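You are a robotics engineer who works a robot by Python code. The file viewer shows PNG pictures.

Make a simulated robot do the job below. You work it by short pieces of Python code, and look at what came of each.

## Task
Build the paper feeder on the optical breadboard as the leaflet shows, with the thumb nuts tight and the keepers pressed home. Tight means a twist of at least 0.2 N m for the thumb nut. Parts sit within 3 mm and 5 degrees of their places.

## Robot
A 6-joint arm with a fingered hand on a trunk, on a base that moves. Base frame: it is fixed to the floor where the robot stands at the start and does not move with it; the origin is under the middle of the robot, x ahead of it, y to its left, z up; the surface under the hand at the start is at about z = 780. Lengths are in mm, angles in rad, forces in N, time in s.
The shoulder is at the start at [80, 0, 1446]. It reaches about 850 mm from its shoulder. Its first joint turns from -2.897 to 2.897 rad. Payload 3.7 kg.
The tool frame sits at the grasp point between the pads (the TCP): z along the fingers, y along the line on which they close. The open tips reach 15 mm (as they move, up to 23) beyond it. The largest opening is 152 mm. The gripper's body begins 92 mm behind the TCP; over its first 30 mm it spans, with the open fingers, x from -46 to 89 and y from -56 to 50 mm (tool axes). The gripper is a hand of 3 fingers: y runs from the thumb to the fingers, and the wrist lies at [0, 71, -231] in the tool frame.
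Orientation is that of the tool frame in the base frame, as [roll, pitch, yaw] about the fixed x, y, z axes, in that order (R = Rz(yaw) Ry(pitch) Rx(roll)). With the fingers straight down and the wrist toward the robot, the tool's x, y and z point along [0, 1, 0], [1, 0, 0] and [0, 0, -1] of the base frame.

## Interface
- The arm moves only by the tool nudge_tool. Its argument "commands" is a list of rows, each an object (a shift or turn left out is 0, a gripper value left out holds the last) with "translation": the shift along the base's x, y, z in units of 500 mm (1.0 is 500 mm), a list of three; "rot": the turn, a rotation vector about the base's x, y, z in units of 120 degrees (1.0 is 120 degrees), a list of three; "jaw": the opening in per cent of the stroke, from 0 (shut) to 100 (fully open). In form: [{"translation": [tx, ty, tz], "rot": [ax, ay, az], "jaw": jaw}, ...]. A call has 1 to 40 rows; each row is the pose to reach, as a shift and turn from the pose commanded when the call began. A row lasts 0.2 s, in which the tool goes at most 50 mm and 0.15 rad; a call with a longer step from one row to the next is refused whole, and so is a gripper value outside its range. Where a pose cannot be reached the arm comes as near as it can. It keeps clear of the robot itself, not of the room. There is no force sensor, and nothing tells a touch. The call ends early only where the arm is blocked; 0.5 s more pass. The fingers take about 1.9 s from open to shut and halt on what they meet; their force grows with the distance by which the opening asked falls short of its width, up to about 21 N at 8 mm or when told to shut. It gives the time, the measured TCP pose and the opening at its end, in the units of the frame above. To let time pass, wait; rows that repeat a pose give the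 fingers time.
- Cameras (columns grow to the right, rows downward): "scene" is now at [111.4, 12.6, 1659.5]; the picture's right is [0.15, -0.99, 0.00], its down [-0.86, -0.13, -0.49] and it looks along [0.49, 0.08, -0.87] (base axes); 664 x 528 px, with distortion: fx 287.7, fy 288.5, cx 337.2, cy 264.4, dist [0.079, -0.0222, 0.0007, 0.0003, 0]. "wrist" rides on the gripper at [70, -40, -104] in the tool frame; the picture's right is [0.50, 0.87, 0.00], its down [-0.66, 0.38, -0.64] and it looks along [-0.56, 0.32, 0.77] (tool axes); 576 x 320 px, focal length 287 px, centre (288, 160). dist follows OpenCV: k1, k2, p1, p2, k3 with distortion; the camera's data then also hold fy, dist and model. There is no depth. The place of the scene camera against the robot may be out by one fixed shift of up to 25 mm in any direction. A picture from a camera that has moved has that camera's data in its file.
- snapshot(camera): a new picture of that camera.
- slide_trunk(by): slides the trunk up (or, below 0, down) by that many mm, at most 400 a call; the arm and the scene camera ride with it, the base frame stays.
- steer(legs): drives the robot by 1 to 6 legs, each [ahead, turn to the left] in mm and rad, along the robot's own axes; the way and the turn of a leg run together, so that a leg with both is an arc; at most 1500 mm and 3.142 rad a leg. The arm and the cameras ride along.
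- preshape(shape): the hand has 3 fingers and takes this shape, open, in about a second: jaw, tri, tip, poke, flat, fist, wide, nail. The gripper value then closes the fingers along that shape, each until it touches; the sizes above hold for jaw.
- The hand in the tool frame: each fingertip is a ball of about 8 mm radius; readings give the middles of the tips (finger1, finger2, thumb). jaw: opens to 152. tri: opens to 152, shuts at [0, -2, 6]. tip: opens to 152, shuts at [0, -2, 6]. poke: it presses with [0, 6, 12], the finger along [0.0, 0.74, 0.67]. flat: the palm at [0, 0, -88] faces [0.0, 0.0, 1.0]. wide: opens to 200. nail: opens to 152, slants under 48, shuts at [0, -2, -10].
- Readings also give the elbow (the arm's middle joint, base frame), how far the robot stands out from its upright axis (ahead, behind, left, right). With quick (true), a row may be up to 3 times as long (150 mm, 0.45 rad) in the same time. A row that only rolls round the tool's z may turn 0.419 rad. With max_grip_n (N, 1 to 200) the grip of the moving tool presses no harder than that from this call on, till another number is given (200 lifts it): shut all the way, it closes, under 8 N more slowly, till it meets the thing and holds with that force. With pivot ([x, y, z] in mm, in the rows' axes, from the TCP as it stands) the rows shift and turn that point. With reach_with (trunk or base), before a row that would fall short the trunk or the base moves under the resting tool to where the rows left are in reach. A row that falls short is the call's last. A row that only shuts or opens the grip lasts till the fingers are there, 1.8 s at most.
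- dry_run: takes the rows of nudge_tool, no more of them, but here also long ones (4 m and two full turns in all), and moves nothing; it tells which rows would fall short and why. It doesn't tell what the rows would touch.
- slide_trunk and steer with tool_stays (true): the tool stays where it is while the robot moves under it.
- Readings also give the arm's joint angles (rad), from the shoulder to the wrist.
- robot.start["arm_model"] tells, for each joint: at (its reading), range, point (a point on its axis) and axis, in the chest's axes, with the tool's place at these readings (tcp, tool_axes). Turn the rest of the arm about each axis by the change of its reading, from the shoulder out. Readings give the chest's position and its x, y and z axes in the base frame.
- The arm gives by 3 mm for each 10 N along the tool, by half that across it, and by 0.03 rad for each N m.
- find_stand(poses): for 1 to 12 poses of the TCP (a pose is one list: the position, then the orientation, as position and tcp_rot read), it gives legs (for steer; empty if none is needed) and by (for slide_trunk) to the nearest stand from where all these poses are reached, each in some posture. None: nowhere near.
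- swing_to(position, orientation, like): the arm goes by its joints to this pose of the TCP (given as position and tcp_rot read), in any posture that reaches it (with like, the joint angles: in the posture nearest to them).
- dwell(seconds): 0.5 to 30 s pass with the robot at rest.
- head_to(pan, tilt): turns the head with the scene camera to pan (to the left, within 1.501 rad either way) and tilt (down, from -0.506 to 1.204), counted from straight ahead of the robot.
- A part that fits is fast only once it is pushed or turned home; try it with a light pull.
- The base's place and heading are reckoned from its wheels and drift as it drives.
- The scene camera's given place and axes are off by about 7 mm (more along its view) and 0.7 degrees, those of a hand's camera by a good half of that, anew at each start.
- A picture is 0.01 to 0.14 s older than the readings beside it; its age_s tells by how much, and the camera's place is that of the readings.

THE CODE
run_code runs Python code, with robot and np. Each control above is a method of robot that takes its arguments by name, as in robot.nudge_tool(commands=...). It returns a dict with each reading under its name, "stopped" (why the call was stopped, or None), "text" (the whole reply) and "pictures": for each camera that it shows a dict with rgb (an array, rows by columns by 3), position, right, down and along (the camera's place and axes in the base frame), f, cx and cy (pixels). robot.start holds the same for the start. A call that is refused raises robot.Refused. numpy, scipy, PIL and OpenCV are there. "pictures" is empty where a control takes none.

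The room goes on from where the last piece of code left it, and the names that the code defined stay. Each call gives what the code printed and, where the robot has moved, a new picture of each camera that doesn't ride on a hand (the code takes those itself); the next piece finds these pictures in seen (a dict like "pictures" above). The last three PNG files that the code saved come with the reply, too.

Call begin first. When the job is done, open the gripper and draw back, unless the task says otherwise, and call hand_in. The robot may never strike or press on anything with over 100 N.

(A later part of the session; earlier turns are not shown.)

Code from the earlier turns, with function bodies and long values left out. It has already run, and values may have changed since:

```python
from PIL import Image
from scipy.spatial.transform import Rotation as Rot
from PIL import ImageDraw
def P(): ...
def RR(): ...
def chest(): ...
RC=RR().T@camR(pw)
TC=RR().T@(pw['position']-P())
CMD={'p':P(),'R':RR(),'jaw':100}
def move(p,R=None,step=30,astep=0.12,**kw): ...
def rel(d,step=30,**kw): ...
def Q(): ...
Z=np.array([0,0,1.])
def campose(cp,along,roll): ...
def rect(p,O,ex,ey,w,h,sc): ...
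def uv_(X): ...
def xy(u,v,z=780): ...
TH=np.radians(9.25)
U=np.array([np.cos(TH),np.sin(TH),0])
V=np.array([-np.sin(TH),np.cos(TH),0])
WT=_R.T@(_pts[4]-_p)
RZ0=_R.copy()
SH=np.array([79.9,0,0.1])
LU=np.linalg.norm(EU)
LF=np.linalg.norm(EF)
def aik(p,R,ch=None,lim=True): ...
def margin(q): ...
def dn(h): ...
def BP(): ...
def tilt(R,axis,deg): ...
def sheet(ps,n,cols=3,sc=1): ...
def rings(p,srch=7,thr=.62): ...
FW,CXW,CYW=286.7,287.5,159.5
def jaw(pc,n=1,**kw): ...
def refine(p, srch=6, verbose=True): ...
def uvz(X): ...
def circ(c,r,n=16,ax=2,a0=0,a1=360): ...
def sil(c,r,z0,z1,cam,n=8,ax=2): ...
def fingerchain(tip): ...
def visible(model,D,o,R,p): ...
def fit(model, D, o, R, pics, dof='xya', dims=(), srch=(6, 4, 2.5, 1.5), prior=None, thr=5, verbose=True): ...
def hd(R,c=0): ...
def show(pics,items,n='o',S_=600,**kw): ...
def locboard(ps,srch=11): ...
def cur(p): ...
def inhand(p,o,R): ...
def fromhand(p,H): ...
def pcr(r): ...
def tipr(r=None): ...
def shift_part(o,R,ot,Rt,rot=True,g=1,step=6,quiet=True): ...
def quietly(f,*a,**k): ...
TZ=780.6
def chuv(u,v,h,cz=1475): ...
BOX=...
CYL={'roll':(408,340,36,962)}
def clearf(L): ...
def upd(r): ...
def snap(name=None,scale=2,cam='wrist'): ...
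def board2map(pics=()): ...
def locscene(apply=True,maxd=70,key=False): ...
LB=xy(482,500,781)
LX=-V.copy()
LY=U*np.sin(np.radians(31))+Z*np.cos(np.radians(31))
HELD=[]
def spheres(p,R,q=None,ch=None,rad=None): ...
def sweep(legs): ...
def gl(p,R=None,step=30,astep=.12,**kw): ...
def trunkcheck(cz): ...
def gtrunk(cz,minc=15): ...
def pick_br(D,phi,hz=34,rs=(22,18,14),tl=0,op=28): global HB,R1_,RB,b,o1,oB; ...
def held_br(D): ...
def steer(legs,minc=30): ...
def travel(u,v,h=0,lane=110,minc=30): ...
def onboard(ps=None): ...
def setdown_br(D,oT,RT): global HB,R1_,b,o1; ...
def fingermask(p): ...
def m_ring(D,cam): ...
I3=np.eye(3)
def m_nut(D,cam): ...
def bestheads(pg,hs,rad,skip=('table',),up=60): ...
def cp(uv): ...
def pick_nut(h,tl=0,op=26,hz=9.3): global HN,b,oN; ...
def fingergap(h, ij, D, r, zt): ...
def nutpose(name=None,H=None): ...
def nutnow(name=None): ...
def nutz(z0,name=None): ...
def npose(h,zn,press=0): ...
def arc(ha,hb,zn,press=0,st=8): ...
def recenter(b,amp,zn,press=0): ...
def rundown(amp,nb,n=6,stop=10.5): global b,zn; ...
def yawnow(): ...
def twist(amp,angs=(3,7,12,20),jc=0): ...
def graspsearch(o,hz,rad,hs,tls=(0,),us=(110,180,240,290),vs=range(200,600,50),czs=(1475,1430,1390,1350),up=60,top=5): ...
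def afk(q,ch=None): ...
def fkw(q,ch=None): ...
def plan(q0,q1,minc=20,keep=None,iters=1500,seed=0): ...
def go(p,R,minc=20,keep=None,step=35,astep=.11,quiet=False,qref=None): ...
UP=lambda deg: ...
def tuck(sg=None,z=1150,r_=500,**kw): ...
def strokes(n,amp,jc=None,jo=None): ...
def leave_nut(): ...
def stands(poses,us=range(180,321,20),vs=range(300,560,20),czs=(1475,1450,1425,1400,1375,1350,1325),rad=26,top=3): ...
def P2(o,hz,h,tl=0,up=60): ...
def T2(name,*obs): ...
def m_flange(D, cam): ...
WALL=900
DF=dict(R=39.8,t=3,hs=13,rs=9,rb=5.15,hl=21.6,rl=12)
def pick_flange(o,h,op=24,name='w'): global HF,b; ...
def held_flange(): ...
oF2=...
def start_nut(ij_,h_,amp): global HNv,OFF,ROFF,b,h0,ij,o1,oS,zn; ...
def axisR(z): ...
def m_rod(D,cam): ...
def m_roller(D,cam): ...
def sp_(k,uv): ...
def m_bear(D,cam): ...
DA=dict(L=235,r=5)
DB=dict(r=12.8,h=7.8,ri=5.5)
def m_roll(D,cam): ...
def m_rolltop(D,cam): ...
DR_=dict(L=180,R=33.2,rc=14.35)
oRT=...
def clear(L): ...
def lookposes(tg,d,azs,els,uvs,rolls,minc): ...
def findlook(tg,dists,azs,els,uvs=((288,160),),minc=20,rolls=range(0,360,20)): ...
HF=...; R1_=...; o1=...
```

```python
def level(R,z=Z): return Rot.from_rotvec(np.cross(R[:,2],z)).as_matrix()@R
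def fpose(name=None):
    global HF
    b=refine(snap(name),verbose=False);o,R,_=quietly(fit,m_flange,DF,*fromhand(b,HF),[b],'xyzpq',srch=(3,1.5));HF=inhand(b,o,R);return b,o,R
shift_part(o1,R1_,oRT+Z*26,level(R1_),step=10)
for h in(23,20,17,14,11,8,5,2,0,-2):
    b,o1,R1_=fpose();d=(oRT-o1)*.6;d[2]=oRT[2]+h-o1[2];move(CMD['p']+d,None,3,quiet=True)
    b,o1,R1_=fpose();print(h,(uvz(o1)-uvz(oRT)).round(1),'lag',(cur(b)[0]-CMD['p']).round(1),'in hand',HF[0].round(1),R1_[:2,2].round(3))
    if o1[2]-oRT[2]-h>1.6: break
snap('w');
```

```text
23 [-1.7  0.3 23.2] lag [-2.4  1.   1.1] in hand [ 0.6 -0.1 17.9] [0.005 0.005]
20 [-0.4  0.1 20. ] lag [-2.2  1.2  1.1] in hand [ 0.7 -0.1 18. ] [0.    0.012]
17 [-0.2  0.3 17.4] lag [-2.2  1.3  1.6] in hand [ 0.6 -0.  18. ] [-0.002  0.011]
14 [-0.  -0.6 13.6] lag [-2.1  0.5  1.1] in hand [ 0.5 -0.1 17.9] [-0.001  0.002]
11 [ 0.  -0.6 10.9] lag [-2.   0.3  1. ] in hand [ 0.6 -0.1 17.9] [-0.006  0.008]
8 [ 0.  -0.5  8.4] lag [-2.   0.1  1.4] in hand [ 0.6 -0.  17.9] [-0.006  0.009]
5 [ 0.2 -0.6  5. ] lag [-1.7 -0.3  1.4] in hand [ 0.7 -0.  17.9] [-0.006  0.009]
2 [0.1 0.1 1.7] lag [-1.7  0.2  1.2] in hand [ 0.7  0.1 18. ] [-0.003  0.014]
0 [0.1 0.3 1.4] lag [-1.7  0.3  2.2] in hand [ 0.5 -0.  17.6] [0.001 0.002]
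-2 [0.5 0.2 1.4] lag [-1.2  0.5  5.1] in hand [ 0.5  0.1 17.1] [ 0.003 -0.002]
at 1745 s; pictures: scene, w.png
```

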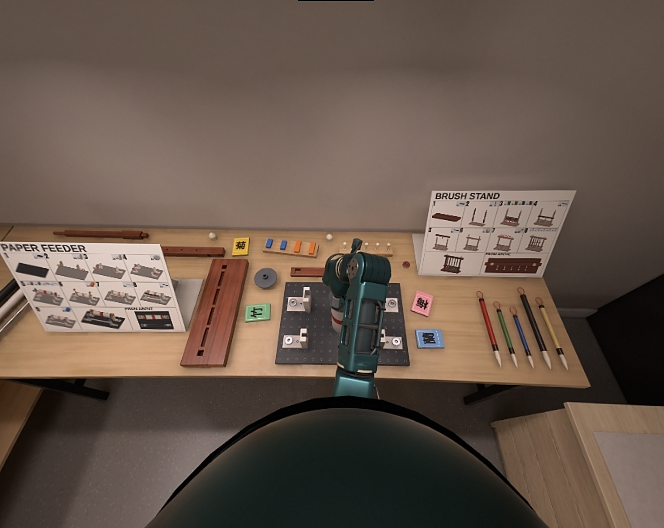

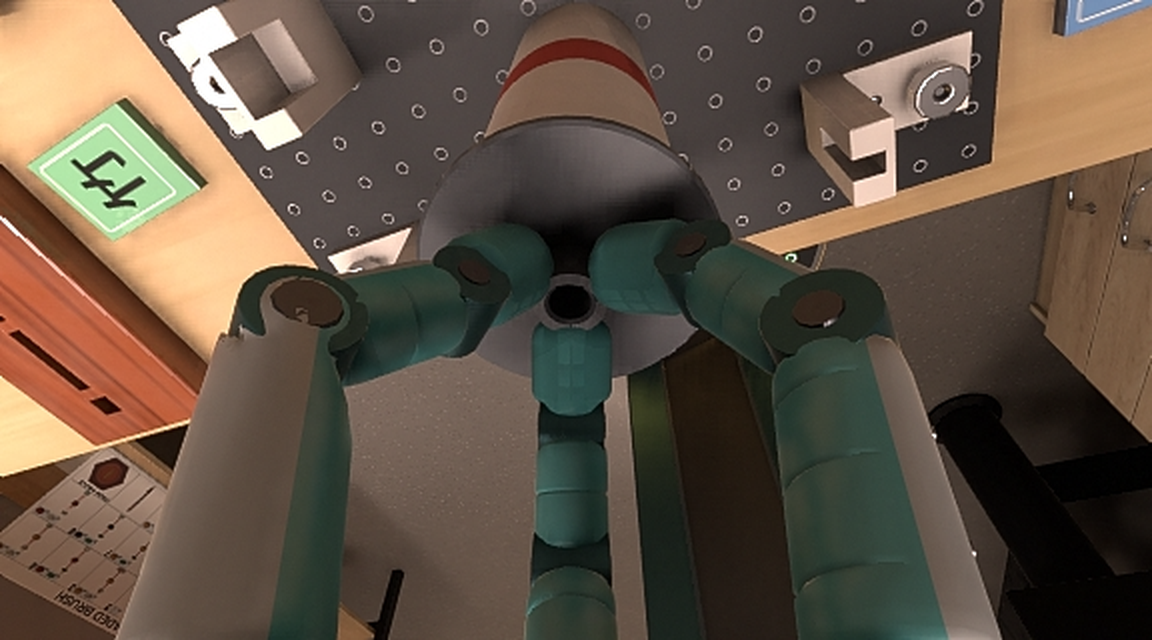

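```python
def rollbot(b):
    def m(D,cam): return [circ((0,0,0),33.2,48),circ((0,0,80),33.2,48),circ((0,0,100),33.2,48)]+sil((0,0,0),33.2,0,120,cam,16),[('cyl',(0,0,0),33.2,0,180,2),('cyl',(0,0,0),40,180,184,2)]
    o,_,_=quietly(fit,m,{},np.r_[oRT[:2],798.6],I3,[b],'z',srch=(4,2,1.5));return round(o[2]-798.6,1)
print('roll',rollbot(b))
for d in(-2.5,-2.5,5,4,2,2,3):
    rel([0,0,d],2,quiet=True);b,o1,R1_=fpose();print(d,(uvz(o1)-uvz(oRT)).round(1),'lag',(cur(b)[0]-CMD['p']).round(1),'in hand',HF[0].round(1),'roll',rollbot(b))
snap('w');
```

```text
roll 2.6
-2.5 [0.5 0.2 1.4] lag [-1.3  0.4  7.2] in hand [ 0.5  0.  16.7] roll 2.8
-2.5 [0.3 0.2 1.3] lag [-1.2  0.5  9.5] in hand [ 0.4  0.3 16.6] roll 2.7
5 [0.5 0.2 1.4] lag [-1.2  0.3  4.8] in hand [ 0.4  0.  16.8] roll 2.6
4 [0.1 0.2 1.4] lag [-1.4  0.4  1.5] in hand [ 0.4  0.2 17.5] roll 3.5
2 [-0.   0.   2.5] lag [-1.7  0.5  0.7] in hand [ 0.8  0.2 17.6] roll 3.4
2 [-0.1  0.   4.4] lag [-1.6  0.5  0.8] in hand [ 0.6  0.3 17.7] roll 3.2
3 [-0.3 -0.   7.8] lag [-2.   0.4  1.1] in hand [ 0.7  0.2 17.6] roll 3.3
at 1751 s; pictures: scene, w.png
```

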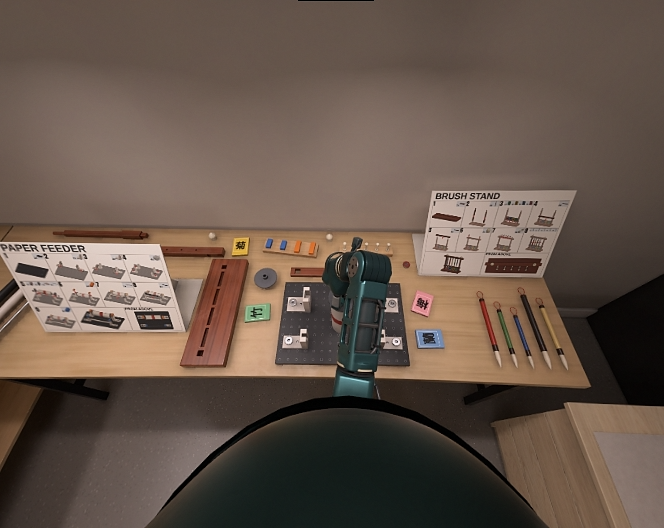

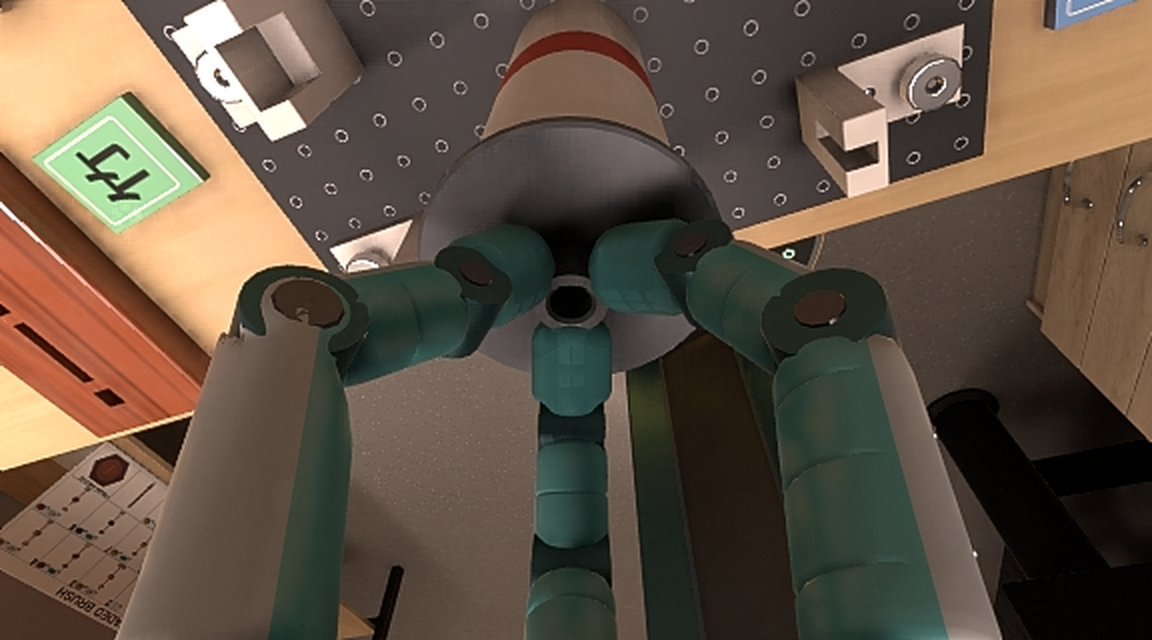

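```python
import inspect
print(P(),uvz(P()),hd(RR()) if callable(hd) else None)
print(CYL);print(BOX);print(HELD)
```

```text
[ 570.2 -326.5 1002.4] [ 510.303 -413.91  1002.4  ] -50.06751332511986
{'F1': (678, -146, 41, 815), 'roll': (np.float64(511.1913035748897), np.float64(-414.55482469165435), 34, np.float64(977.7301631472973))}
{'plank': (375, 745, -80, 56, 808), 'board': (384, 664, -617, -213, 799), 'wR': (550, 602, -540, -518, 883), 'brushleaf': (695, 900, -1130, -675, 1045), 'pins': (797, 812, -605, -412, 837), 'knob1': (836, 862, -370, -344, 820), 'knob2': (840, 872, 68, 100, 825), 'strut': (560, 668, 160, 415, 930), 'barA': (770, 799, 20, 432, 811), 'barB': (708, 736, 240, 590, 804), 'barC': (845, 872, 330, 635, 803), 'barD': (690, 724, -575, -225, 795), 'wL': (547, 598, -312, -292, 883), 'nL': (428, 467, -313, -293, 870), 'nR': (431, 470, -540, -518, 870), 'pinblock': (784, 825, -605, -400, 799), 'tray': (771, 850, -318, -112, 795), 'keepers': (776, 850, -309, -125, 812), 'tiles': (445, 640, -735, -640, 790), 'rack': (405, 672, 553, 752, 815), 'dowel': (852, 865, 627, 673, 796)}
[(array([ 35.17 , -13.052,  18.551]), 4), (array([ 15.758, -33.668,  18.809]), 4), (array([-12.546, -34.526,  18.533]), 4), (array([-33.162, -15.122,  17.886]), 4), (array([-34.013,  13.176,  17.245]), 4), (array([-14.601,  33.793,  16.988]), 4), (array([13.703, 34.651, 17.263]), 4), (array([34.319, 15.247, 17.911]), 4), (array([ 0.454,  0.33 , 29.895]), 11)]
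at 1751 s; pictures: none, as the robot has not moved
```

```python
b=snap('w'); s=snap('s',cam='scene')
```

```text
at 1751 s; pictures: w.png, s.png
```

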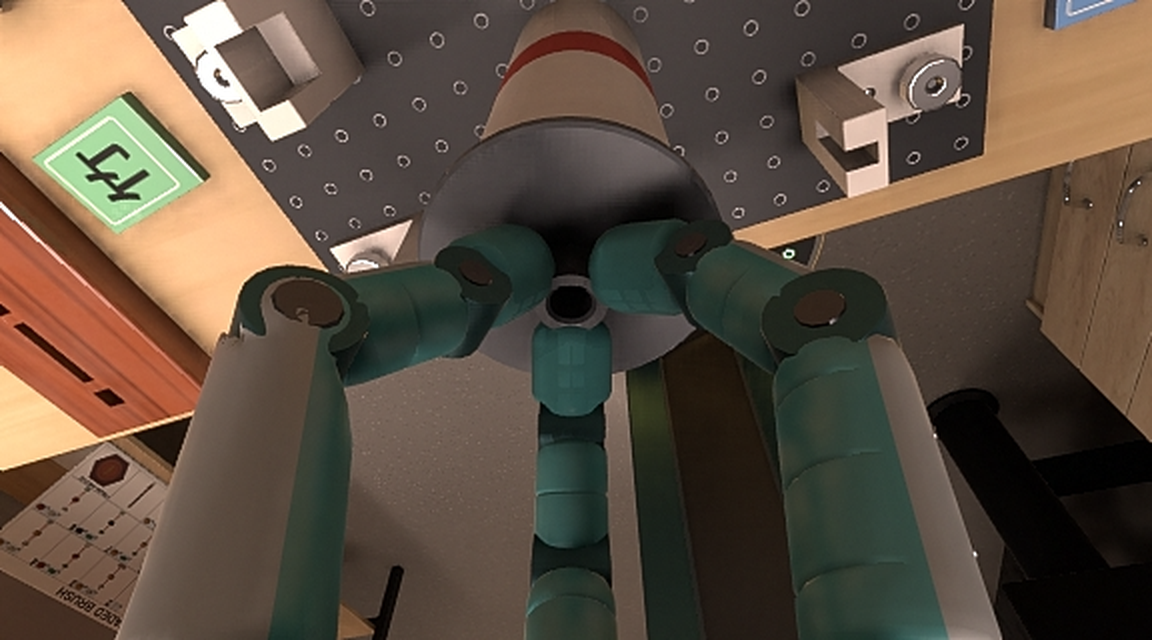

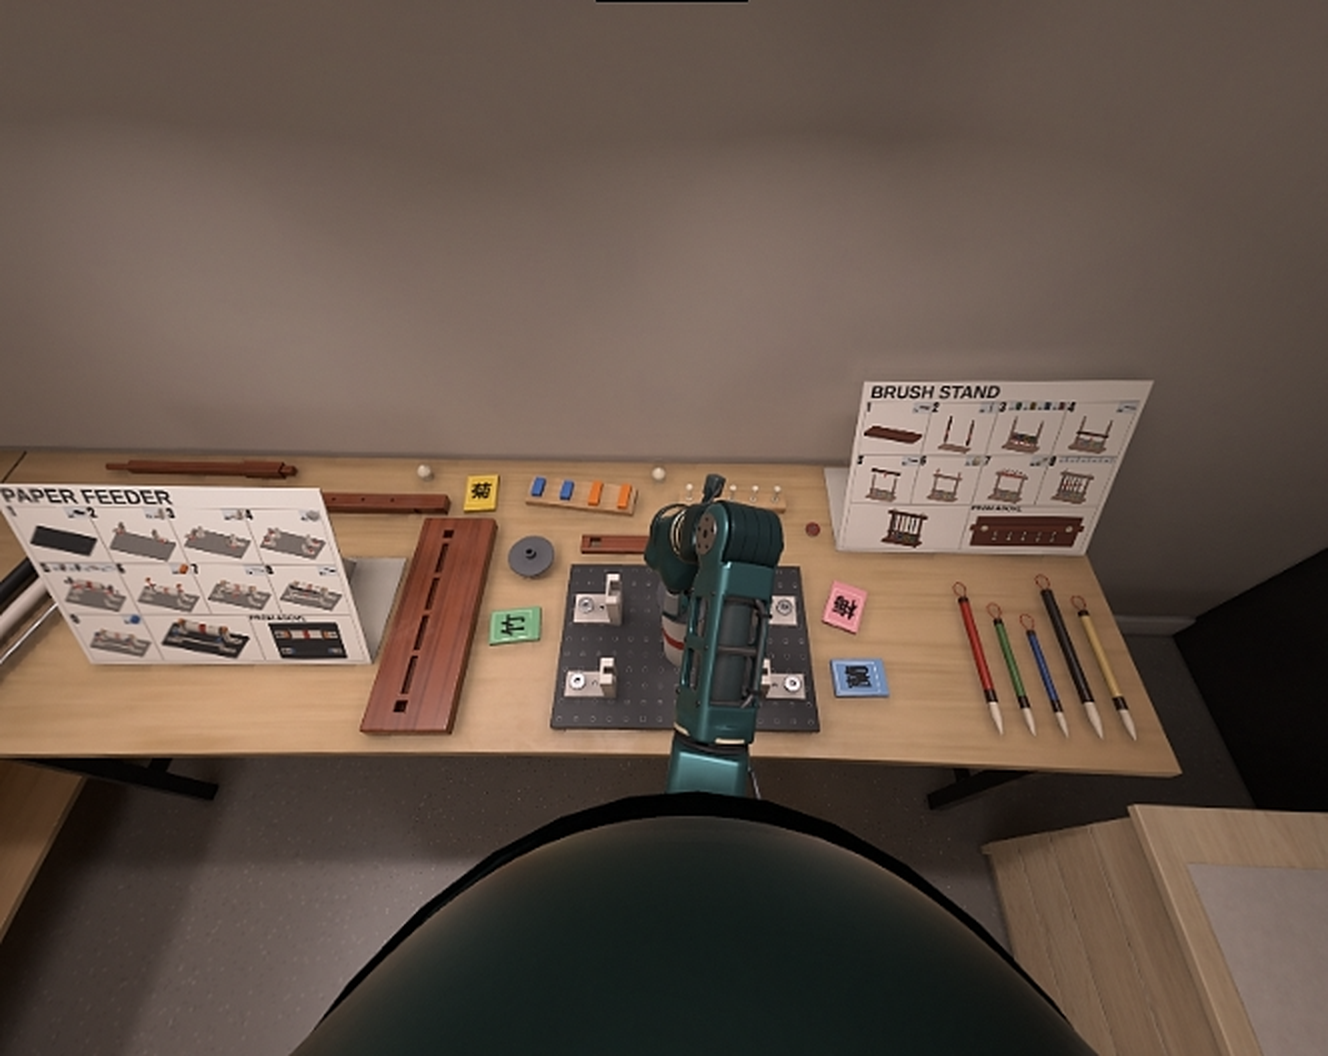

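```python
b,o,R=fpose(); print(uvz(o).round(2), oRT[2], tipr())
print(WT,SH,LU,LF,RZ0); print([ (j['range']) for j in robot.start['arm_model']['joints']] if 'joints' in robot.start['arm_model'] else robot.start['arm_model'])
```

```text
[ 510.84 -414.56  985.53] 977.7301631472973 [[13.8, 2.6], [13.9, 3.8], [14.0, 3.9]]
[   0.001   70.723 -230.593] [79.9  0.   0.1] 343.09604136451355 264.03805331807763 [[-0.     0.766  0.643]
 [ 1.    -0.     0.   ]
 [ 0.     0.643 -0.766]]
{'at': [0.0356, 0.87668, 0.0, 0.43563, -0.02531, -2.0101, -0.03805], 'range': [[-2.86234, 2.86234], [-1.15192, 2.16421], [0.0, 0.0], [0.03491, 2.56563], [-2.86234, 2.86234], [-2.00713, 0.95993], [-3.00197, 3.00197]], 'point': [[79.9, 0.0, 98.3], [79.9, 0.0, 0.1], [158.6, -2.8, -65.4], [364.5, -10.1, -191.3], [436.5, -12.7, -246.6], [608.4, -18.8, -292.1], [563.4, -18.8, -345.7]], 'axis': [[0.0, 0.0, -1.0], [-0.0356, -0.9994, 0.0], [0.0, 0.0, 0.0], [-0.0356, -0.9994, 0.0], [0.9662, -0.0344, -0.2555], [-0.0291, -0.9993, 0.0245], [-0.6427, 0.0, -0.7661]], 'slides': [False, False, False, False, False, False, False], 'tcp': [537.7, -18.8, -522.7], 'tool_axes': [[0.0, 1.0, 0.0], [1.0, 0.0, 0.0001], [0.0001, 0.0, -1.0]]}
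at 1751 s; pictures: none, as the robot has not moved
```

```python
rel([0,0,-6.2],3,quiet=True)
b,o,R=fpose(); print(uvz(o).round(2))
for r_ in (16,20,26): jaw(pcr(r_),2)
HELD.clear(); rel([0,0,50],15,quiet=True)
b=refine(snap('w')); oA,RA,_=fit(m_flange,DF,o,I3,[b],'xyz',srch=(3,1.5))
CYL['roll']=(*uv_(oA),41,997)
def dirv(az,el=0): a,e=np.radians(az),np.radians(el); return (U*np.cos(a)+V*np.sin(a))*np.cos(e)+Z*np.sin(e)
def hz(az,up=30,el=0):
    # tool z along table heading az (elevation el); tool azimuth `up` points upward
    z=dirv(az,el);w=Z-z*(z@Z);w/=np.linalg.norm(w);s=np.cross(z,w);a=np.radians(up)
    x=w*np.cos(a)-s*np.sin(a);y=w*np.sin(a)+s*np.cos(a);return np.c_[x,y,z]
print(np.linalg.det(hz(30)), hz(0,30)@[np.cos(np.pi/6),.5,0])
for az,pt in((40,xy(370,-460,838)),(-40,xy(370,-370,838))):
  for up in(30,90,60,0):
    R=hz(az,up);res=[]
    for u in range(-300,200,50):
      for v in range(-900,200,50):
        for cz in(1475,1350,1250,1150,1050):
          for q in aik(pt,R,chuv(u,v,0,cz)): res.append((round(min(margin(q),abs(q[5])),2),u,v,cz,q.round(2).tolist()))
    res.sort(key=lambda a:-a[0]);print(az,up,len(res),res[:2])
```

```text
[ 511.17 -414.73  980.3 ]
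rings 33 corr [0.78 0.57 0.52] [ 0.1 -1.   0.6]
fit n [104] med 0.15 uvz [ 510.97 -414.53  979.05] yaw -9.25 zax [0. 0. 1.] {}
1.0 [ 0. -0.  1.]
40 30 388 [(np.float64(1.0), -250, -850, 1150, [-0.45, 0.46, 0.0, 1.29, 1.04, -1.0, 0.04]), (np.float64(1.0), -200, -850, 1150, [-0.5, 0.32, 0.0, 1.52, 0.96, -1.01, 0.16])]
40 90 598 [(np.float64(0.99), -300, -800, 1150, [-0.43, 0.5, 0.0, 1.36, 0.24, -1.02, -0.3]), (np.float64(0.99), 150, -850, 1350, [-1.72, -0.1, 0.0, 1.43, -0.89, -0.99, 1.41])]
40 60 475 [(np.float64(0.99), -200, -900, 1150, [-0.67, 0.41, 0.0, 1.48, 0.42, -0.99, 0.16]), (np.float64(0.97), -300, -850, 1150, [-0.46, 0.6, 0.0, 1.14, 0.64, -0.97, -0.14])]
40 0 363 [(np.float64(0.99), -250, -850, 1050, [-0.43, 0.5, 0.0, 1.47, 1.31, -1.02, 0.48]), (np.float64(0.99), -150, -800, 1250, [-0.42, 0.15, 0.0, 1.24, 1.69, -0.99, -0.21])]
-40 30 743 [(np.float64(0.99), -100, 50, 1250, [1.07, 0.21, 0.0, 1.31, 1.22, -1.01, -0.27]), (np.float64(0.99), -50, 0, 1350, [1.14, 0.11, 0.0, 1.03, 1.45, -0.99, -0.73])]
-40 90 669 [(np.float64(1.0), -200, -350, 1350, [-0.39, 0.19, 0.0, 1.07, -0.93, -1.01, 1.51]), (np.float64(1.0), -200, 100, 1150, [0.8, 0.48, 0.0, 1.39, 0.09, -1.01, -0.11])]
-40 60 741 [(np.float64(1.0), -200, -400, 1250, [-0.48, 0.09, 0.0, 1.57, -0.77, -1.0, 1.63]), (np.float64(1.0), -200, 100, 1150, [0.88, 0.49, 0.0, 1.34, 0.56, -1.01, -0.02])]
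-40 0 767 [(np.float64(1.0), -200, 100, 1050, [0.95, 0.54, 0.0, 1.41, 1.32, -1.0, 0.45]), (np.float64(0.99), -150, 50, 1150, [0.98, 0.28, 0.0, 1.45, 1.47, -0.99, 0.19])]
at 1756 s; pictures: scene, w.png
```

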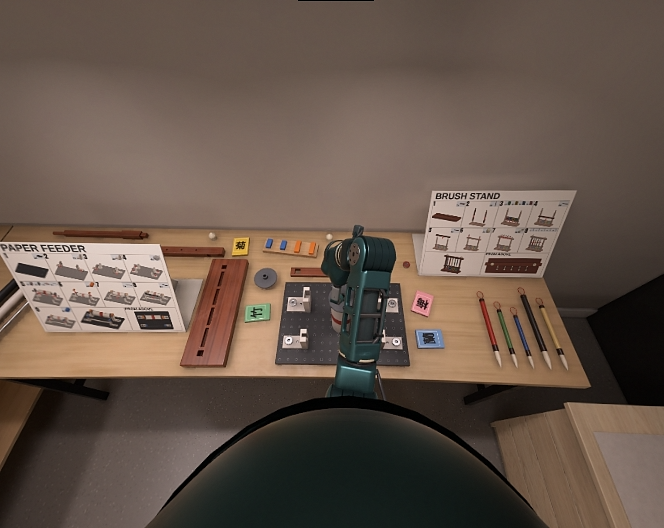

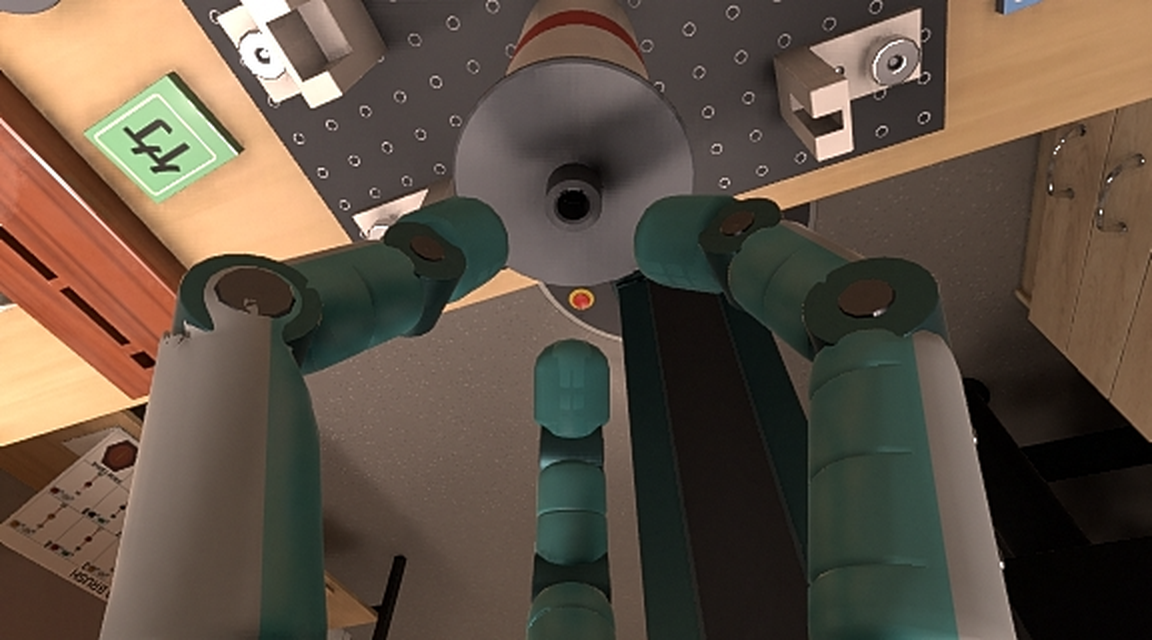

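```python
ims=[]
for k in range(6): ims.append(snap()['rgb'].astype('f4'))
b2=dict(b); av=np.mean(ims,0); b2['rgb']=np.clip((av/255)**.6*330,0,255).astype('u1')
top=oA+Z*(DF['t']+DF['hs'])
im=rect(b2,top-15*b['tR'][:,0]-15*(-b['tR'][:,1]),b['tR'][:,0],-b['tR'][:,1],30,30,25)
im=Image.fromarray(im);d=ImageDraw.Draw(im)
for r_ in(5,6,7,9):
    for a in np.linspace(0,2*np.pi,13): x,y=375+25*r_*np.cos(a),375+25*r_*np.sin(a);d.ellipse([x-2,y-2,x+2,y+2],fill=(0,255,0))
im.save('z.png')
Image.fromarray(b2['rgb'][70:130,256:316]).resize((780,780),Image.BICUBIC).save('z2.png')
print(DF,DB,DA,DR_)
```

```text
{'R': 39.8, 't': 3.8, 'hs': 13, 'rs': 9, 'rb': 5.15, 'hl': 20.6, 'rl': 12.2} {'r': 12.8, 'h': 7.8, 'ri': 5.5} {'L': 235, 'r': 5} {'L': 180, 'R': 33.2, 'rc': 14.35}
at 1756 s; pictures: z.png, z2.png
```

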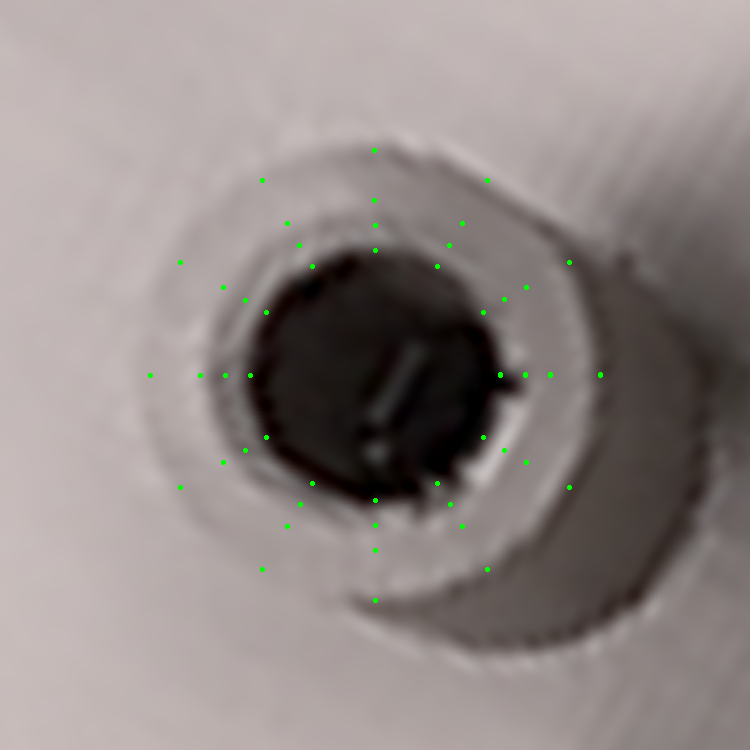

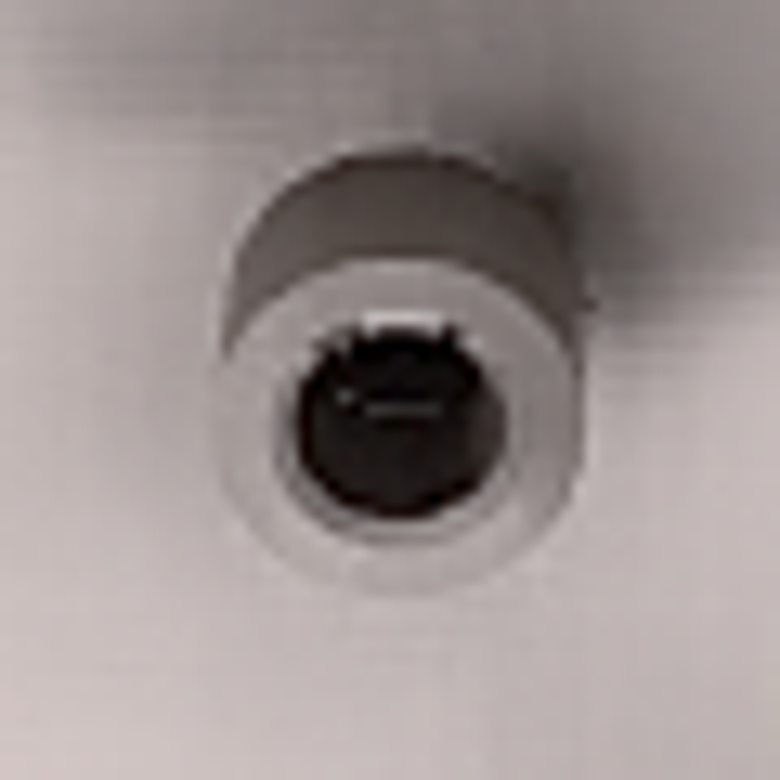

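```python
BT=798.6
def rollgrip(d=9,Rr=33.2):
    y=np.sqrt((Rr+8)**2-d*d);r=2*y/1.5;return r,np.array([0,.5*r-y,6-d])
rc,cR=rollgrip();print(rc,cR)
cRoll=xy(*uv_(oA),BT+97)
R1=hz(0,0);p1=cRoll-R1@cR
R2=hz(0,0,el=-87.75);p2=xy(372+97,-415,BT+33.2+3.3)-R2@cR
path=[(p1-U*90,R1),(p1,R1),(p1+Z*50,R1)]+[(p1+Z*60-U*10*k,hz(0,0,el=-22*k)) for k in(1,2,3,4)]+[(p2,R2)]
pB=xy(372-20,-415,BT+32.5)
def chain(poses,ch):
    best=None
    for q in aik(*poses[0],ch):
        qs=[q];ok=True
        for p,R in poses[1:]:
            c=aik(p,R,ch)
            if not c: ok=False;break
            c=min(c,key=lambda a:np.abs(a-qs[-1]).max())
            if np.abs(c-qs[-1]).max()>1.0: ok=False;break
            qs.append(c)
        if ok and all(a[5]<0 for a in qs):
            m=min(min(margin(a),abs(a[5])-.15) for a in qs)
            if best is None or m>best[0]: best=(m,qs)
    return best
def ssearch(paths,us,vs,czs,h=0,top=6):
    res=[]
    for u in us:
      for v in vs:
        for cz in czs:
            ch=chuv(u,v,h,cz);ms=[]
            for pa in paths:
                c=chain(pa,ch)
                if c is None: break
                ms.append(round(float(c[0]),2))
            else: res.append((min(ms),u,v,cz,ms))
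    res.sort(key=lambda a:-a[0]);return res[:top]
pathB=[(pB-U*50,hz(0,30,2.2)),(pB,hz(0,30,2.2))]
for r in ssearch([path],range(-250,150,40),range(-700,-50,40),(1475,1400,1330,1260,1190)): print(r)
print()
for r in ssearch([path,pathB],range(-250,150,40),range(-700,-50,40),(1475,1400,1330,1260,1190)): print(r)
```

```text
53.60663308874296 [  0.    -13.402  -3.   ]
(0.25, -210, -540, 1190, [0.25])
(0.23, -170, -580, 1260, [0.23])
(0.2, -210, -500, 1190, [0.2])
(0.19, -170, -660, 1190, [0.19])
(0.18, -170, -620, 1190, [0.18])
(0.18, 30, -460, 1475, [0.18])

(0.25, -210, -540, 1190, [0.25, 0.4])
(0.2, -210, -500, 1190, [0.2, 0.52])
(0.19, -170, -660, 1190, [0.19, 0.33])
(0.18, -170, -620, 1190, [0.18, 0.32])
(0.17, -210, -460, 1190, [0.17, 0.56])
(0.14, -170, -540, 1260, [0.17, 0.14])
at 1756 s; pictures: none, as the robot has not moved
```

```python
out=[]
for u in range(-250,150,40):
  for v in range(-700,-50,40):
    for cz in(1475,1400,1330,1260,1190):
        ch=chuv(u,v,0,cz);cB=chain(pathB,ch);mB=round(float(cB[0]),2) if cB else -1
        bs=(-1,);be=(-1,)
        for az in(-30,-15,0,15,30):
            R1=hz(az,0);p1=cRoll-R1@cR;c=chain([(p1-dirv(az)*80,R1),(p1,R1),(p1+Z*60,R1)],ch)
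            if c and c[0]>bs[0]: bs=(round(float(c[0]),2),az,c[1][-1].round(2).tolist())
        for ln in(-20,-10,0,10,20):
            R2=tilt(hz(0,0,el=-87.75),dirv(0,2.25),ln);p2=xy(372+97,-415,BT+36.5)-R2@cR;c=chain([(p2+Z*80,R2),(p2,R2)],ch)
            if c and c[0]>be[0]: be=(round(float(c[0]),2),ln,c[1][0].round(2).tolist())
        out.append((min(bs[0],be[0]),mB,u,v,cz,bs,be))
out.sort(key=lambda a:-a[0])
for o_ in out[:8]: print(o_)
print()
out.sort(key=lambda a:-min(a[0],a[1]))
for o_ in out[:8]: print(o_)
```

```text
(0.64, 0.15, -10, -700, 1400, (0.7, 30, [-0.33, 0.08, 0.0, 1.21, 1.79, -0.92, -0.36]), (0.64, 20, [-0.32, 0.34, 0.0, 1.39, 0.99, -1.37, 1.85]))
(0.64, 0.13, 70, -700, 1400, (0.66, 30, [-0.45, -0.15, 0.0, 1.45, 1.83, -0.81, -0.37]), (0.64, 20, [-0.39, 0.12, 0.0, 1.72, 0.95, -1.36, 1.97]))
(0.63, 0.13, 30, -700, 1400, (0.72, 30, [-0.38, -0.04, 0.0, 1.35, 1.8, -0.87, -0.35]), (0.63, 20, [-0.35, 0.23, 0.0, 1.57, 0.97, -1.37, 1.91]))
(0.58, 0.14, 110, -700, 1400, (0.58, 30, [-0.54, -0.25, 0.0, 1.54, 1.89, -0.73, -0.42]), (0.67, 20, [-0.44, 0.01, 0.0, 1.85, 0.92, -1.34, 2.02]))
(0.57, 0.1, 110, -660, 1400, (0.76, 30, [-0.34, -0.29, 0.0, 1.58, 1.8, -0.91, -0.36]), (0.57, 20, [-0.31, -0.03, 0.0, 1.89, 0.97, -1.44, 1.95]))
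(0.56, 0.01, -90, -700, 1330, (0.81, 30, [-0.26, 0.26, 0.0, 1.24, 1.62, -0.96, -0.09]), (0.56, 20, [-0.27, 0.62, 0.0, 1.19, 0.99, -1.45, 1.88]))
(0.55, 0.11, -10, -660, 1400, (0.77, 30, [-0.2, 0.04, 0.0, 1.25, 1.74, -1.04, -0.32]), (0.55, 20, [-0.22, 0.31, 0.0, 1.45, 1.01, -1.46, 1.81]))
(0.55, 0.1, 70, -660, 1400, (0.82, 30, [-0.28, -0.19, 0.0, 1.49, 1.76, -0.97, -0.32]), (0.55, 20, [-0.28, 0.08, 0.0, 1.76, 0.98, -1.46, 1.91]))

(0.39, 0.44, -50, -700, 1260, (0.78, 30, [-0.29, 0.13, 0.0, 1.69, 1.39, -0.95, 0.3]), (0.39, 20, [-0.29, 0.56, 0.0, 1.58, 0.97, -1.61, 2.16]))
(0.38, 0.4, -130, -700, 1190, (0.84, 30, [-0.24, 0.39, 0.0, 1.57, 1.32, -1.03, 0.46]), (0.38, 20, [-0.25, 0.87, 0.0, 1.23, 0.99, -1.63, 2.11]))
(0.36, 0.76, -130, -420, 1400, (0.42, -15, [0.05, 0.13, 0.0, 1.14, 2.08, -0.57, -0.58]), (0.36, -20, [-0.01, 0.7, 0.0, 1.0, 0.35, -1.65, 1.61]))
(0.36, 0.39, -10, -700, 1260, (0.74, 30, [-0.33, 0.02, 0.0, 1.82, 1.36, -0.92, 0.34]), (0.36, 20, [-0.32, 0.46, 0.0, 1.76, 0.96, -1.64, 2.24]))
(0.46, 0.35, -170, -700, 1190, (0.86, 30, [-0.22, 0.51, 0.0, 1.37, 1.38, -1.03, 0.36]), (0.46, 20, [-0.23, 1.02, 0.0, 0.91, 1.0, -1.54, 1.96]))
(0.34, 0.83, -130, -380, 1400, (0.51, -15, [0.18, 0.15, 0.0, 1.12, 1.98, -0.68, -0.5]), (0.34, -20, [0.07, 0.7, 0.0, 0.99, 0.35, -1.67, 1.53]))
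(0.39, 0.33, -170, -660, 1190, (0.82, 30, [-0.13, 0.49, 0.0, 1.41, 1.41, -1.12, 0.36]), (0.39, 20, [-0.16, 0.99, 0.0, 0.98, 1.02, -1.62, 1.96]))
(0.34, 0.33, 30, -700, 1260, (0.62, 30, [-0.38, -0.09, 0.0, 1.94, 1.33, -0.87, 0.37]), (0.34, 20, [-0.35, 0.37, 0.0, 1.93, 0.95, -1.66, 2.32]))
at 1756 s; pictures: none, as the robot has not moved
```

```python
ims=[]
for pan in(1.5,-1.5):
    upd(robot.head_to(pan=pan,tilt=0.75)); ims.append(robot.snapshot(camera='scene')['pictures']['scene']['rgb'])
upd(robot.head_to(pan=0,tilt=1.0))
sheet(ims,'z',cols=2)
```

```text
at 1763 s; pictures: scene, z.png
```

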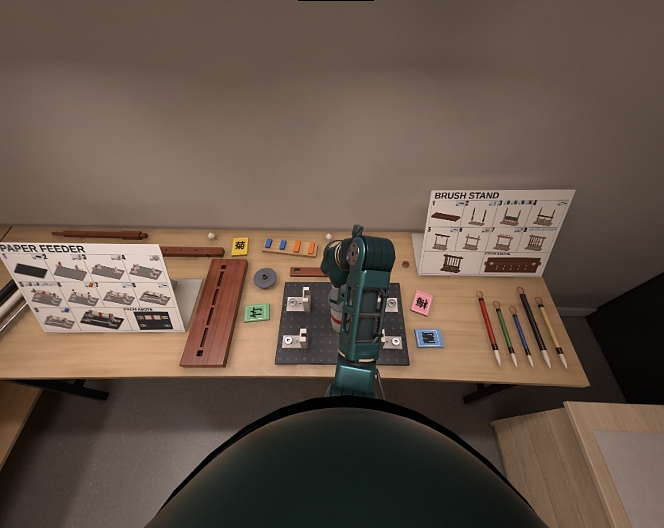

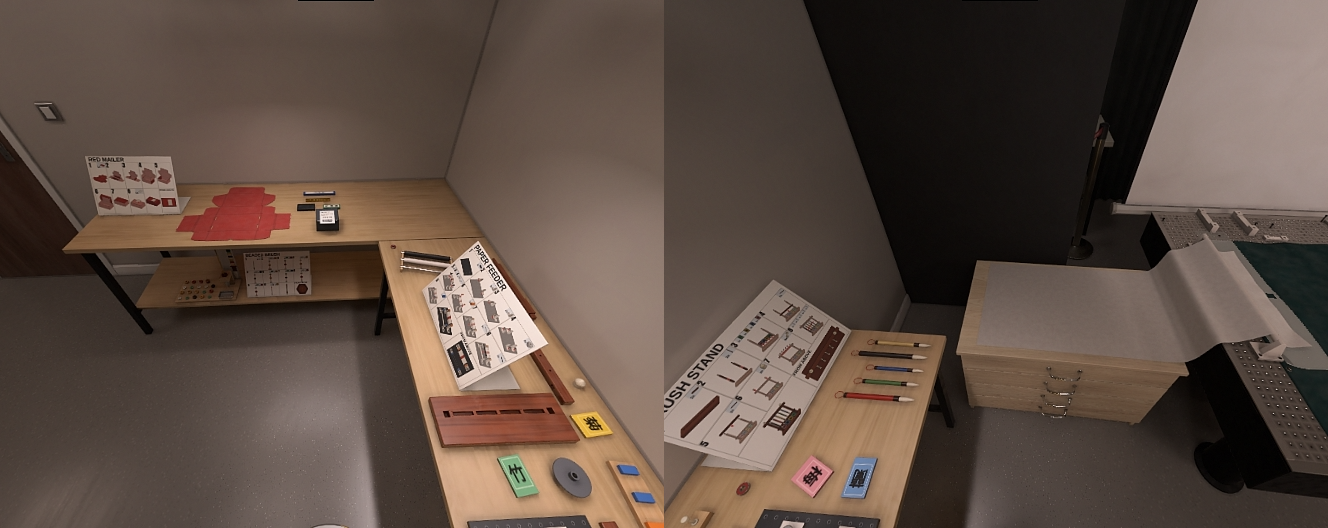

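```python
rel([0,0,25],15,quiet=True)
print(steer([[-170,0]])); locscene(); print(uv_(BP()),np.degrees(BP()[2]-TH))
ch0=uv_(BP())
for cz in(1475,1450,1425,1400,1375,1350):
    ch=chest();ch=(np.r_[ch[0][:2],cz],ch[1]);o_=[]
    for az in(-30,-15,0,15):
        R1=hz(az,0);p1=cRoll-R1@cR;c=chain([(p1-dirv(az)*80,R1),(p1,R1),(p1+Z*60,R1)],ch);o_.append(round(c[0],2) if c else None)
    e_=[]
    for ln in(-20,-10,0,10):
        R2=tilt(hz(0,0,el=-87.75),dirv(0,2.25),ln);p2=xy(372+97,-415,BT+36.5)-R2@cR;c=chain([(p2+Z*80,R2),(p2,R2)],ch);e_.append(round(c[0],2) if c else None)
    c=chain(pathB,ch);print(cz,np.array(o_),np.array(e_),c and round(c[0],2))
```

```text
{'stopped': None, 'text': 'time_s: 1765.5\nposition: [517.1, -254.4, 1072.7]\ntcp_rot: [-3.121, -0.015, -0.398]\nwidth: 36.7\nshape: jaw\nfingertips: [[23.5, 12.8, 6.1], [-23.1, 12.8, 6.4], [-0.3, -26.2, 6.4]]\njoint angles: [0.147, 0.237, 0.0, 2.082, 0.515, -1.756, 2.539]\nelbow: [283.6, -393.5, 1151.2]\ntrunk travel left (down, up): [-834.0, 6.0]\nrobot x, y, heading: [97.6, -464.8, 0.478]\nstands out: [568.0, 268.0, 304.0, 304.0]\nchest position: [100.6, -466.5, 1472.8]\nchest axes: [[0.8885, 0.4589, 0.0002], [-0.4589, 0.8885, 0.0], [-0.0001, -0.0001, 1.0]]\nhead pan, tilt: [-0.002, 1.002]', 'time_s': 1765.5, 'position': [np.float64(402.1), np.float64(-353.8), np.float64(1072.7)], 'tcp_rot': [np.float64(-3.121), np.float64(-0.015), np.float64(-0.7104)], 'width': 36.7, 'shape': 'jaw', 'fingertips': [[23.5, 12.8, 6.1], [-23.1, 12.8, 6.4], [-0.3, -26.2, 6.4]], 'joint angles': [0.147, 0.237, 0.0, 2.082, 0.515, -1.756, 2.539], 'elbow': [283.6, -393.5, 1151.2], 'trunk travel left (down, up)': [-834.0, 6.0], 'robot x, y, heading': [np.float64(-61.71332885113437), np.float64(-425.1143659856695), np.float64(0.16559713239355256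)], 'stands out': [568.0, 268.0, 304.0, 304.0], 'chest position': [np.float64(-59.381023778338545), np.float64(-427.6541205106996), np.float64(1472.8)], 'chest axes': array([[ 0.987,  0.164,  0.   ],
       [-0.164,  0.987,  0.   ],
       [-0.   , -0.   ,  1.   ]]), 'head pan, tilt': [-0.002, 1.002], 'pictures': {}}
loc: inl 136 / 401 vspan -970.0 612.0 shift [-1.4 -4.6] turn -0.22
[-130.666 -411.682] 0.01797732932063869
1475 [None None None None] [None None None None] None
1450 [None None None None] [None None None None] None
1425 [None None None None] [None None None None] 0.6
1400 [None np.float64(0.43) None None] [np.float64(0.35) np.float64(0.33) None None] 0.78
1375 [None np.float64(0.39) np.float64(0.69) None] [np.float64(0.27) np.float64(0.26) np.float64(0.26) None] 0.76
1350 [None np.float64(0.36) np.float64(0.8) np.float64(0.53)] [0.19 0.18 0.19 0.2 ] 0.76
at 1766 s; pictures: scene
```

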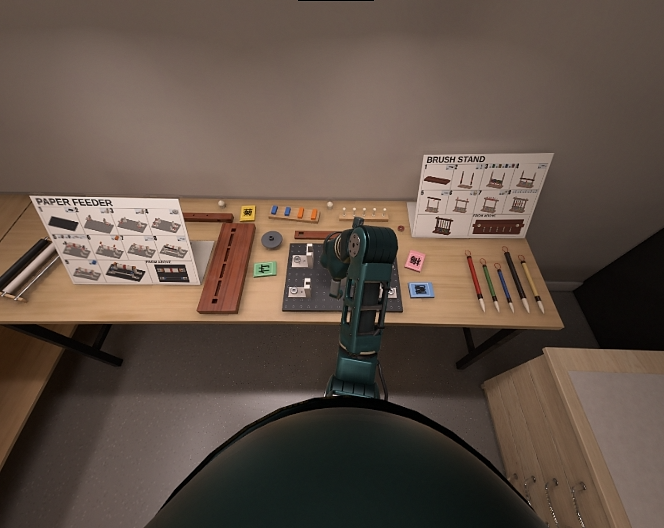

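```python
gtrunk(1370)
R1=hz(0,0);p1=cRoll-R1@cR
r=go(p1-U*130+Z*20,R1,30)
b=snap('w');print(Q().round(2))
```

```text
t1767 uvz [ 339.9 -417.7  971.2] h -140.2 w 36.7 m 0.25 cz 1370  
t1772 uvz [ 382.8 -428.1  915. ] h -89.7 w 36.7 m 0.88 cz 1370  
[ 0.4  -0.16  0.    1.43  1.72 -1.13 -0.34]
at 1772 s; pictures: scene, w.png
```

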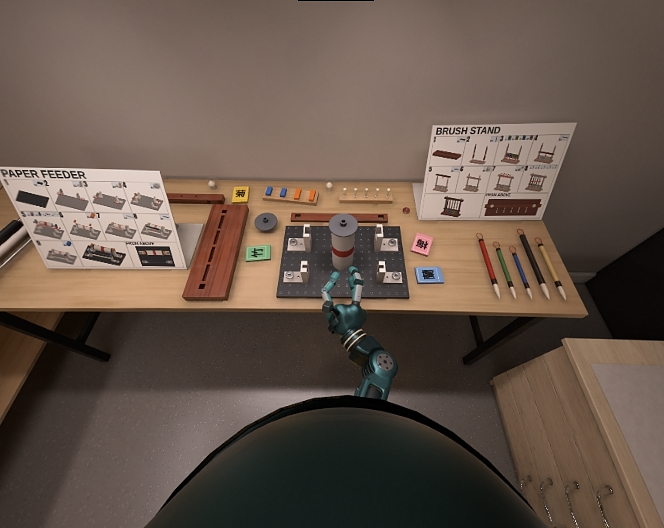

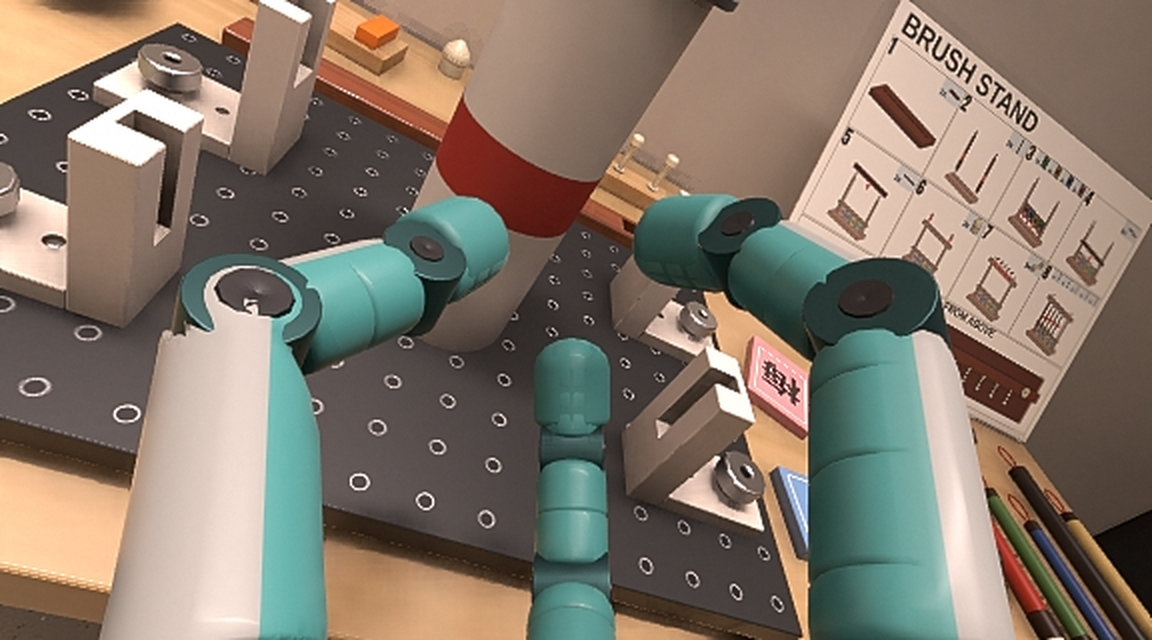

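```python
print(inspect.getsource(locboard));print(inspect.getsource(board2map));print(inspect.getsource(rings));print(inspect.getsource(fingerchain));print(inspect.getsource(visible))
jaw(pcr(74),1)
b=onboard([snap('w')]); b=refine(snap())
oRl,RRl,_=fit(m_roll,DR_,xy(*uv_(oA),BT+90),I3,[b],'xy',srch=(5,3,1.5))
show([b],[(m_roll,DR_,oRl,RRl)]);print(tipr())
```

```text
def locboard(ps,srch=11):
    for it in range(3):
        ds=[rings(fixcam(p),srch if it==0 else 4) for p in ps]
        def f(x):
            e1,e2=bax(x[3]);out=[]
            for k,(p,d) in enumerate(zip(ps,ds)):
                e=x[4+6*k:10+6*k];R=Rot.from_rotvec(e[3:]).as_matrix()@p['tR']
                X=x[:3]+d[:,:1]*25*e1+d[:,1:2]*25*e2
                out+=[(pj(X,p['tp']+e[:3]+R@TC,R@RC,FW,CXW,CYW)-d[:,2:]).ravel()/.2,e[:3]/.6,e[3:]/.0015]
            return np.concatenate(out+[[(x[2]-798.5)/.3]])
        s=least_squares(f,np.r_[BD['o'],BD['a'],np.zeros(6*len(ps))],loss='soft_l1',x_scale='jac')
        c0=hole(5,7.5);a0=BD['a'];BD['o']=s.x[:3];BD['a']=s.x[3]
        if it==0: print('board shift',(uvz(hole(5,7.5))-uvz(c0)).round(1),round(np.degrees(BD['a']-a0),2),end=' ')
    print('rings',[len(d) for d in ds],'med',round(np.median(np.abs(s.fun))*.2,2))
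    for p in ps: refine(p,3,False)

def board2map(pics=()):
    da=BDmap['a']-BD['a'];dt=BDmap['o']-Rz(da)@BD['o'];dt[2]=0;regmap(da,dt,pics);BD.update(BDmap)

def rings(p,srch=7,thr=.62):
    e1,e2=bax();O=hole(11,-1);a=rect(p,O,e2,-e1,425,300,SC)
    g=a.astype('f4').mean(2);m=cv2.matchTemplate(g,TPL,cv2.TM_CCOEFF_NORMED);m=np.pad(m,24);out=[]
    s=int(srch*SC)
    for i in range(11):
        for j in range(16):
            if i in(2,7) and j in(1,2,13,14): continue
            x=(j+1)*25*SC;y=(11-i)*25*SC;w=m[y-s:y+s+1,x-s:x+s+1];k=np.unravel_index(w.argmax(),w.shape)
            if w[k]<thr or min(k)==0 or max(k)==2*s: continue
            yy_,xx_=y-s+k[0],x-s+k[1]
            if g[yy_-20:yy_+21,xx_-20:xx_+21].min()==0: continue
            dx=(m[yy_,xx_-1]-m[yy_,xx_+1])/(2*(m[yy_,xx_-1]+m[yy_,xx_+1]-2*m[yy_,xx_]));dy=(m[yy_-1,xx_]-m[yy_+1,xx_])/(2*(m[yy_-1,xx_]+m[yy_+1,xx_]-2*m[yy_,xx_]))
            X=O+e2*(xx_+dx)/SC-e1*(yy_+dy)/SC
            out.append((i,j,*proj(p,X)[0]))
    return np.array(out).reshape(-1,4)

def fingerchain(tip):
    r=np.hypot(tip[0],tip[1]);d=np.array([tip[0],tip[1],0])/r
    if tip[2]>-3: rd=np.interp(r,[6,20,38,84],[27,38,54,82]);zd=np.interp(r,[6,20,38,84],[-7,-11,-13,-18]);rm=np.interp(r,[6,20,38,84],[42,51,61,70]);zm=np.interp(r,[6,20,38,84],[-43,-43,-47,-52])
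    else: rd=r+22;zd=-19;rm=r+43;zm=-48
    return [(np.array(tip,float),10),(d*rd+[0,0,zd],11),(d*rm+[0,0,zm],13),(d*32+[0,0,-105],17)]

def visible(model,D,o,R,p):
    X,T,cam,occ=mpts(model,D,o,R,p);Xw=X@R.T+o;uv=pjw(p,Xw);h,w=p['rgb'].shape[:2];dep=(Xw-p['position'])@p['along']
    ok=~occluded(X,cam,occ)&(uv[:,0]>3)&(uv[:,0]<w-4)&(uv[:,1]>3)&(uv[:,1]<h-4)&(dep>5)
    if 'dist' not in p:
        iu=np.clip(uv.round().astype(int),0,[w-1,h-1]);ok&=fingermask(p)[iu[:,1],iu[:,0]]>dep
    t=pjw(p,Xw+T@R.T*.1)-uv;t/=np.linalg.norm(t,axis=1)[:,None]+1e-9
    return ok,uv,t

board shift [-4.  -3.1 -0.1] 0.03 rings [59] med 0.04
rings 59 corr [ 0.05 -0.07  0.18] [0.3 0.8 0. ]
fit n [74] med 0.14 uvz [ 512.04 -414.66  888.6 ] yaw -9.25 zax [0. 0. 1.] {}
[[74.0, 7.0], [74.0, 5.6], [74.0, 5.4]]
at 1773 s; pictures: scene, w.png, o.png
```

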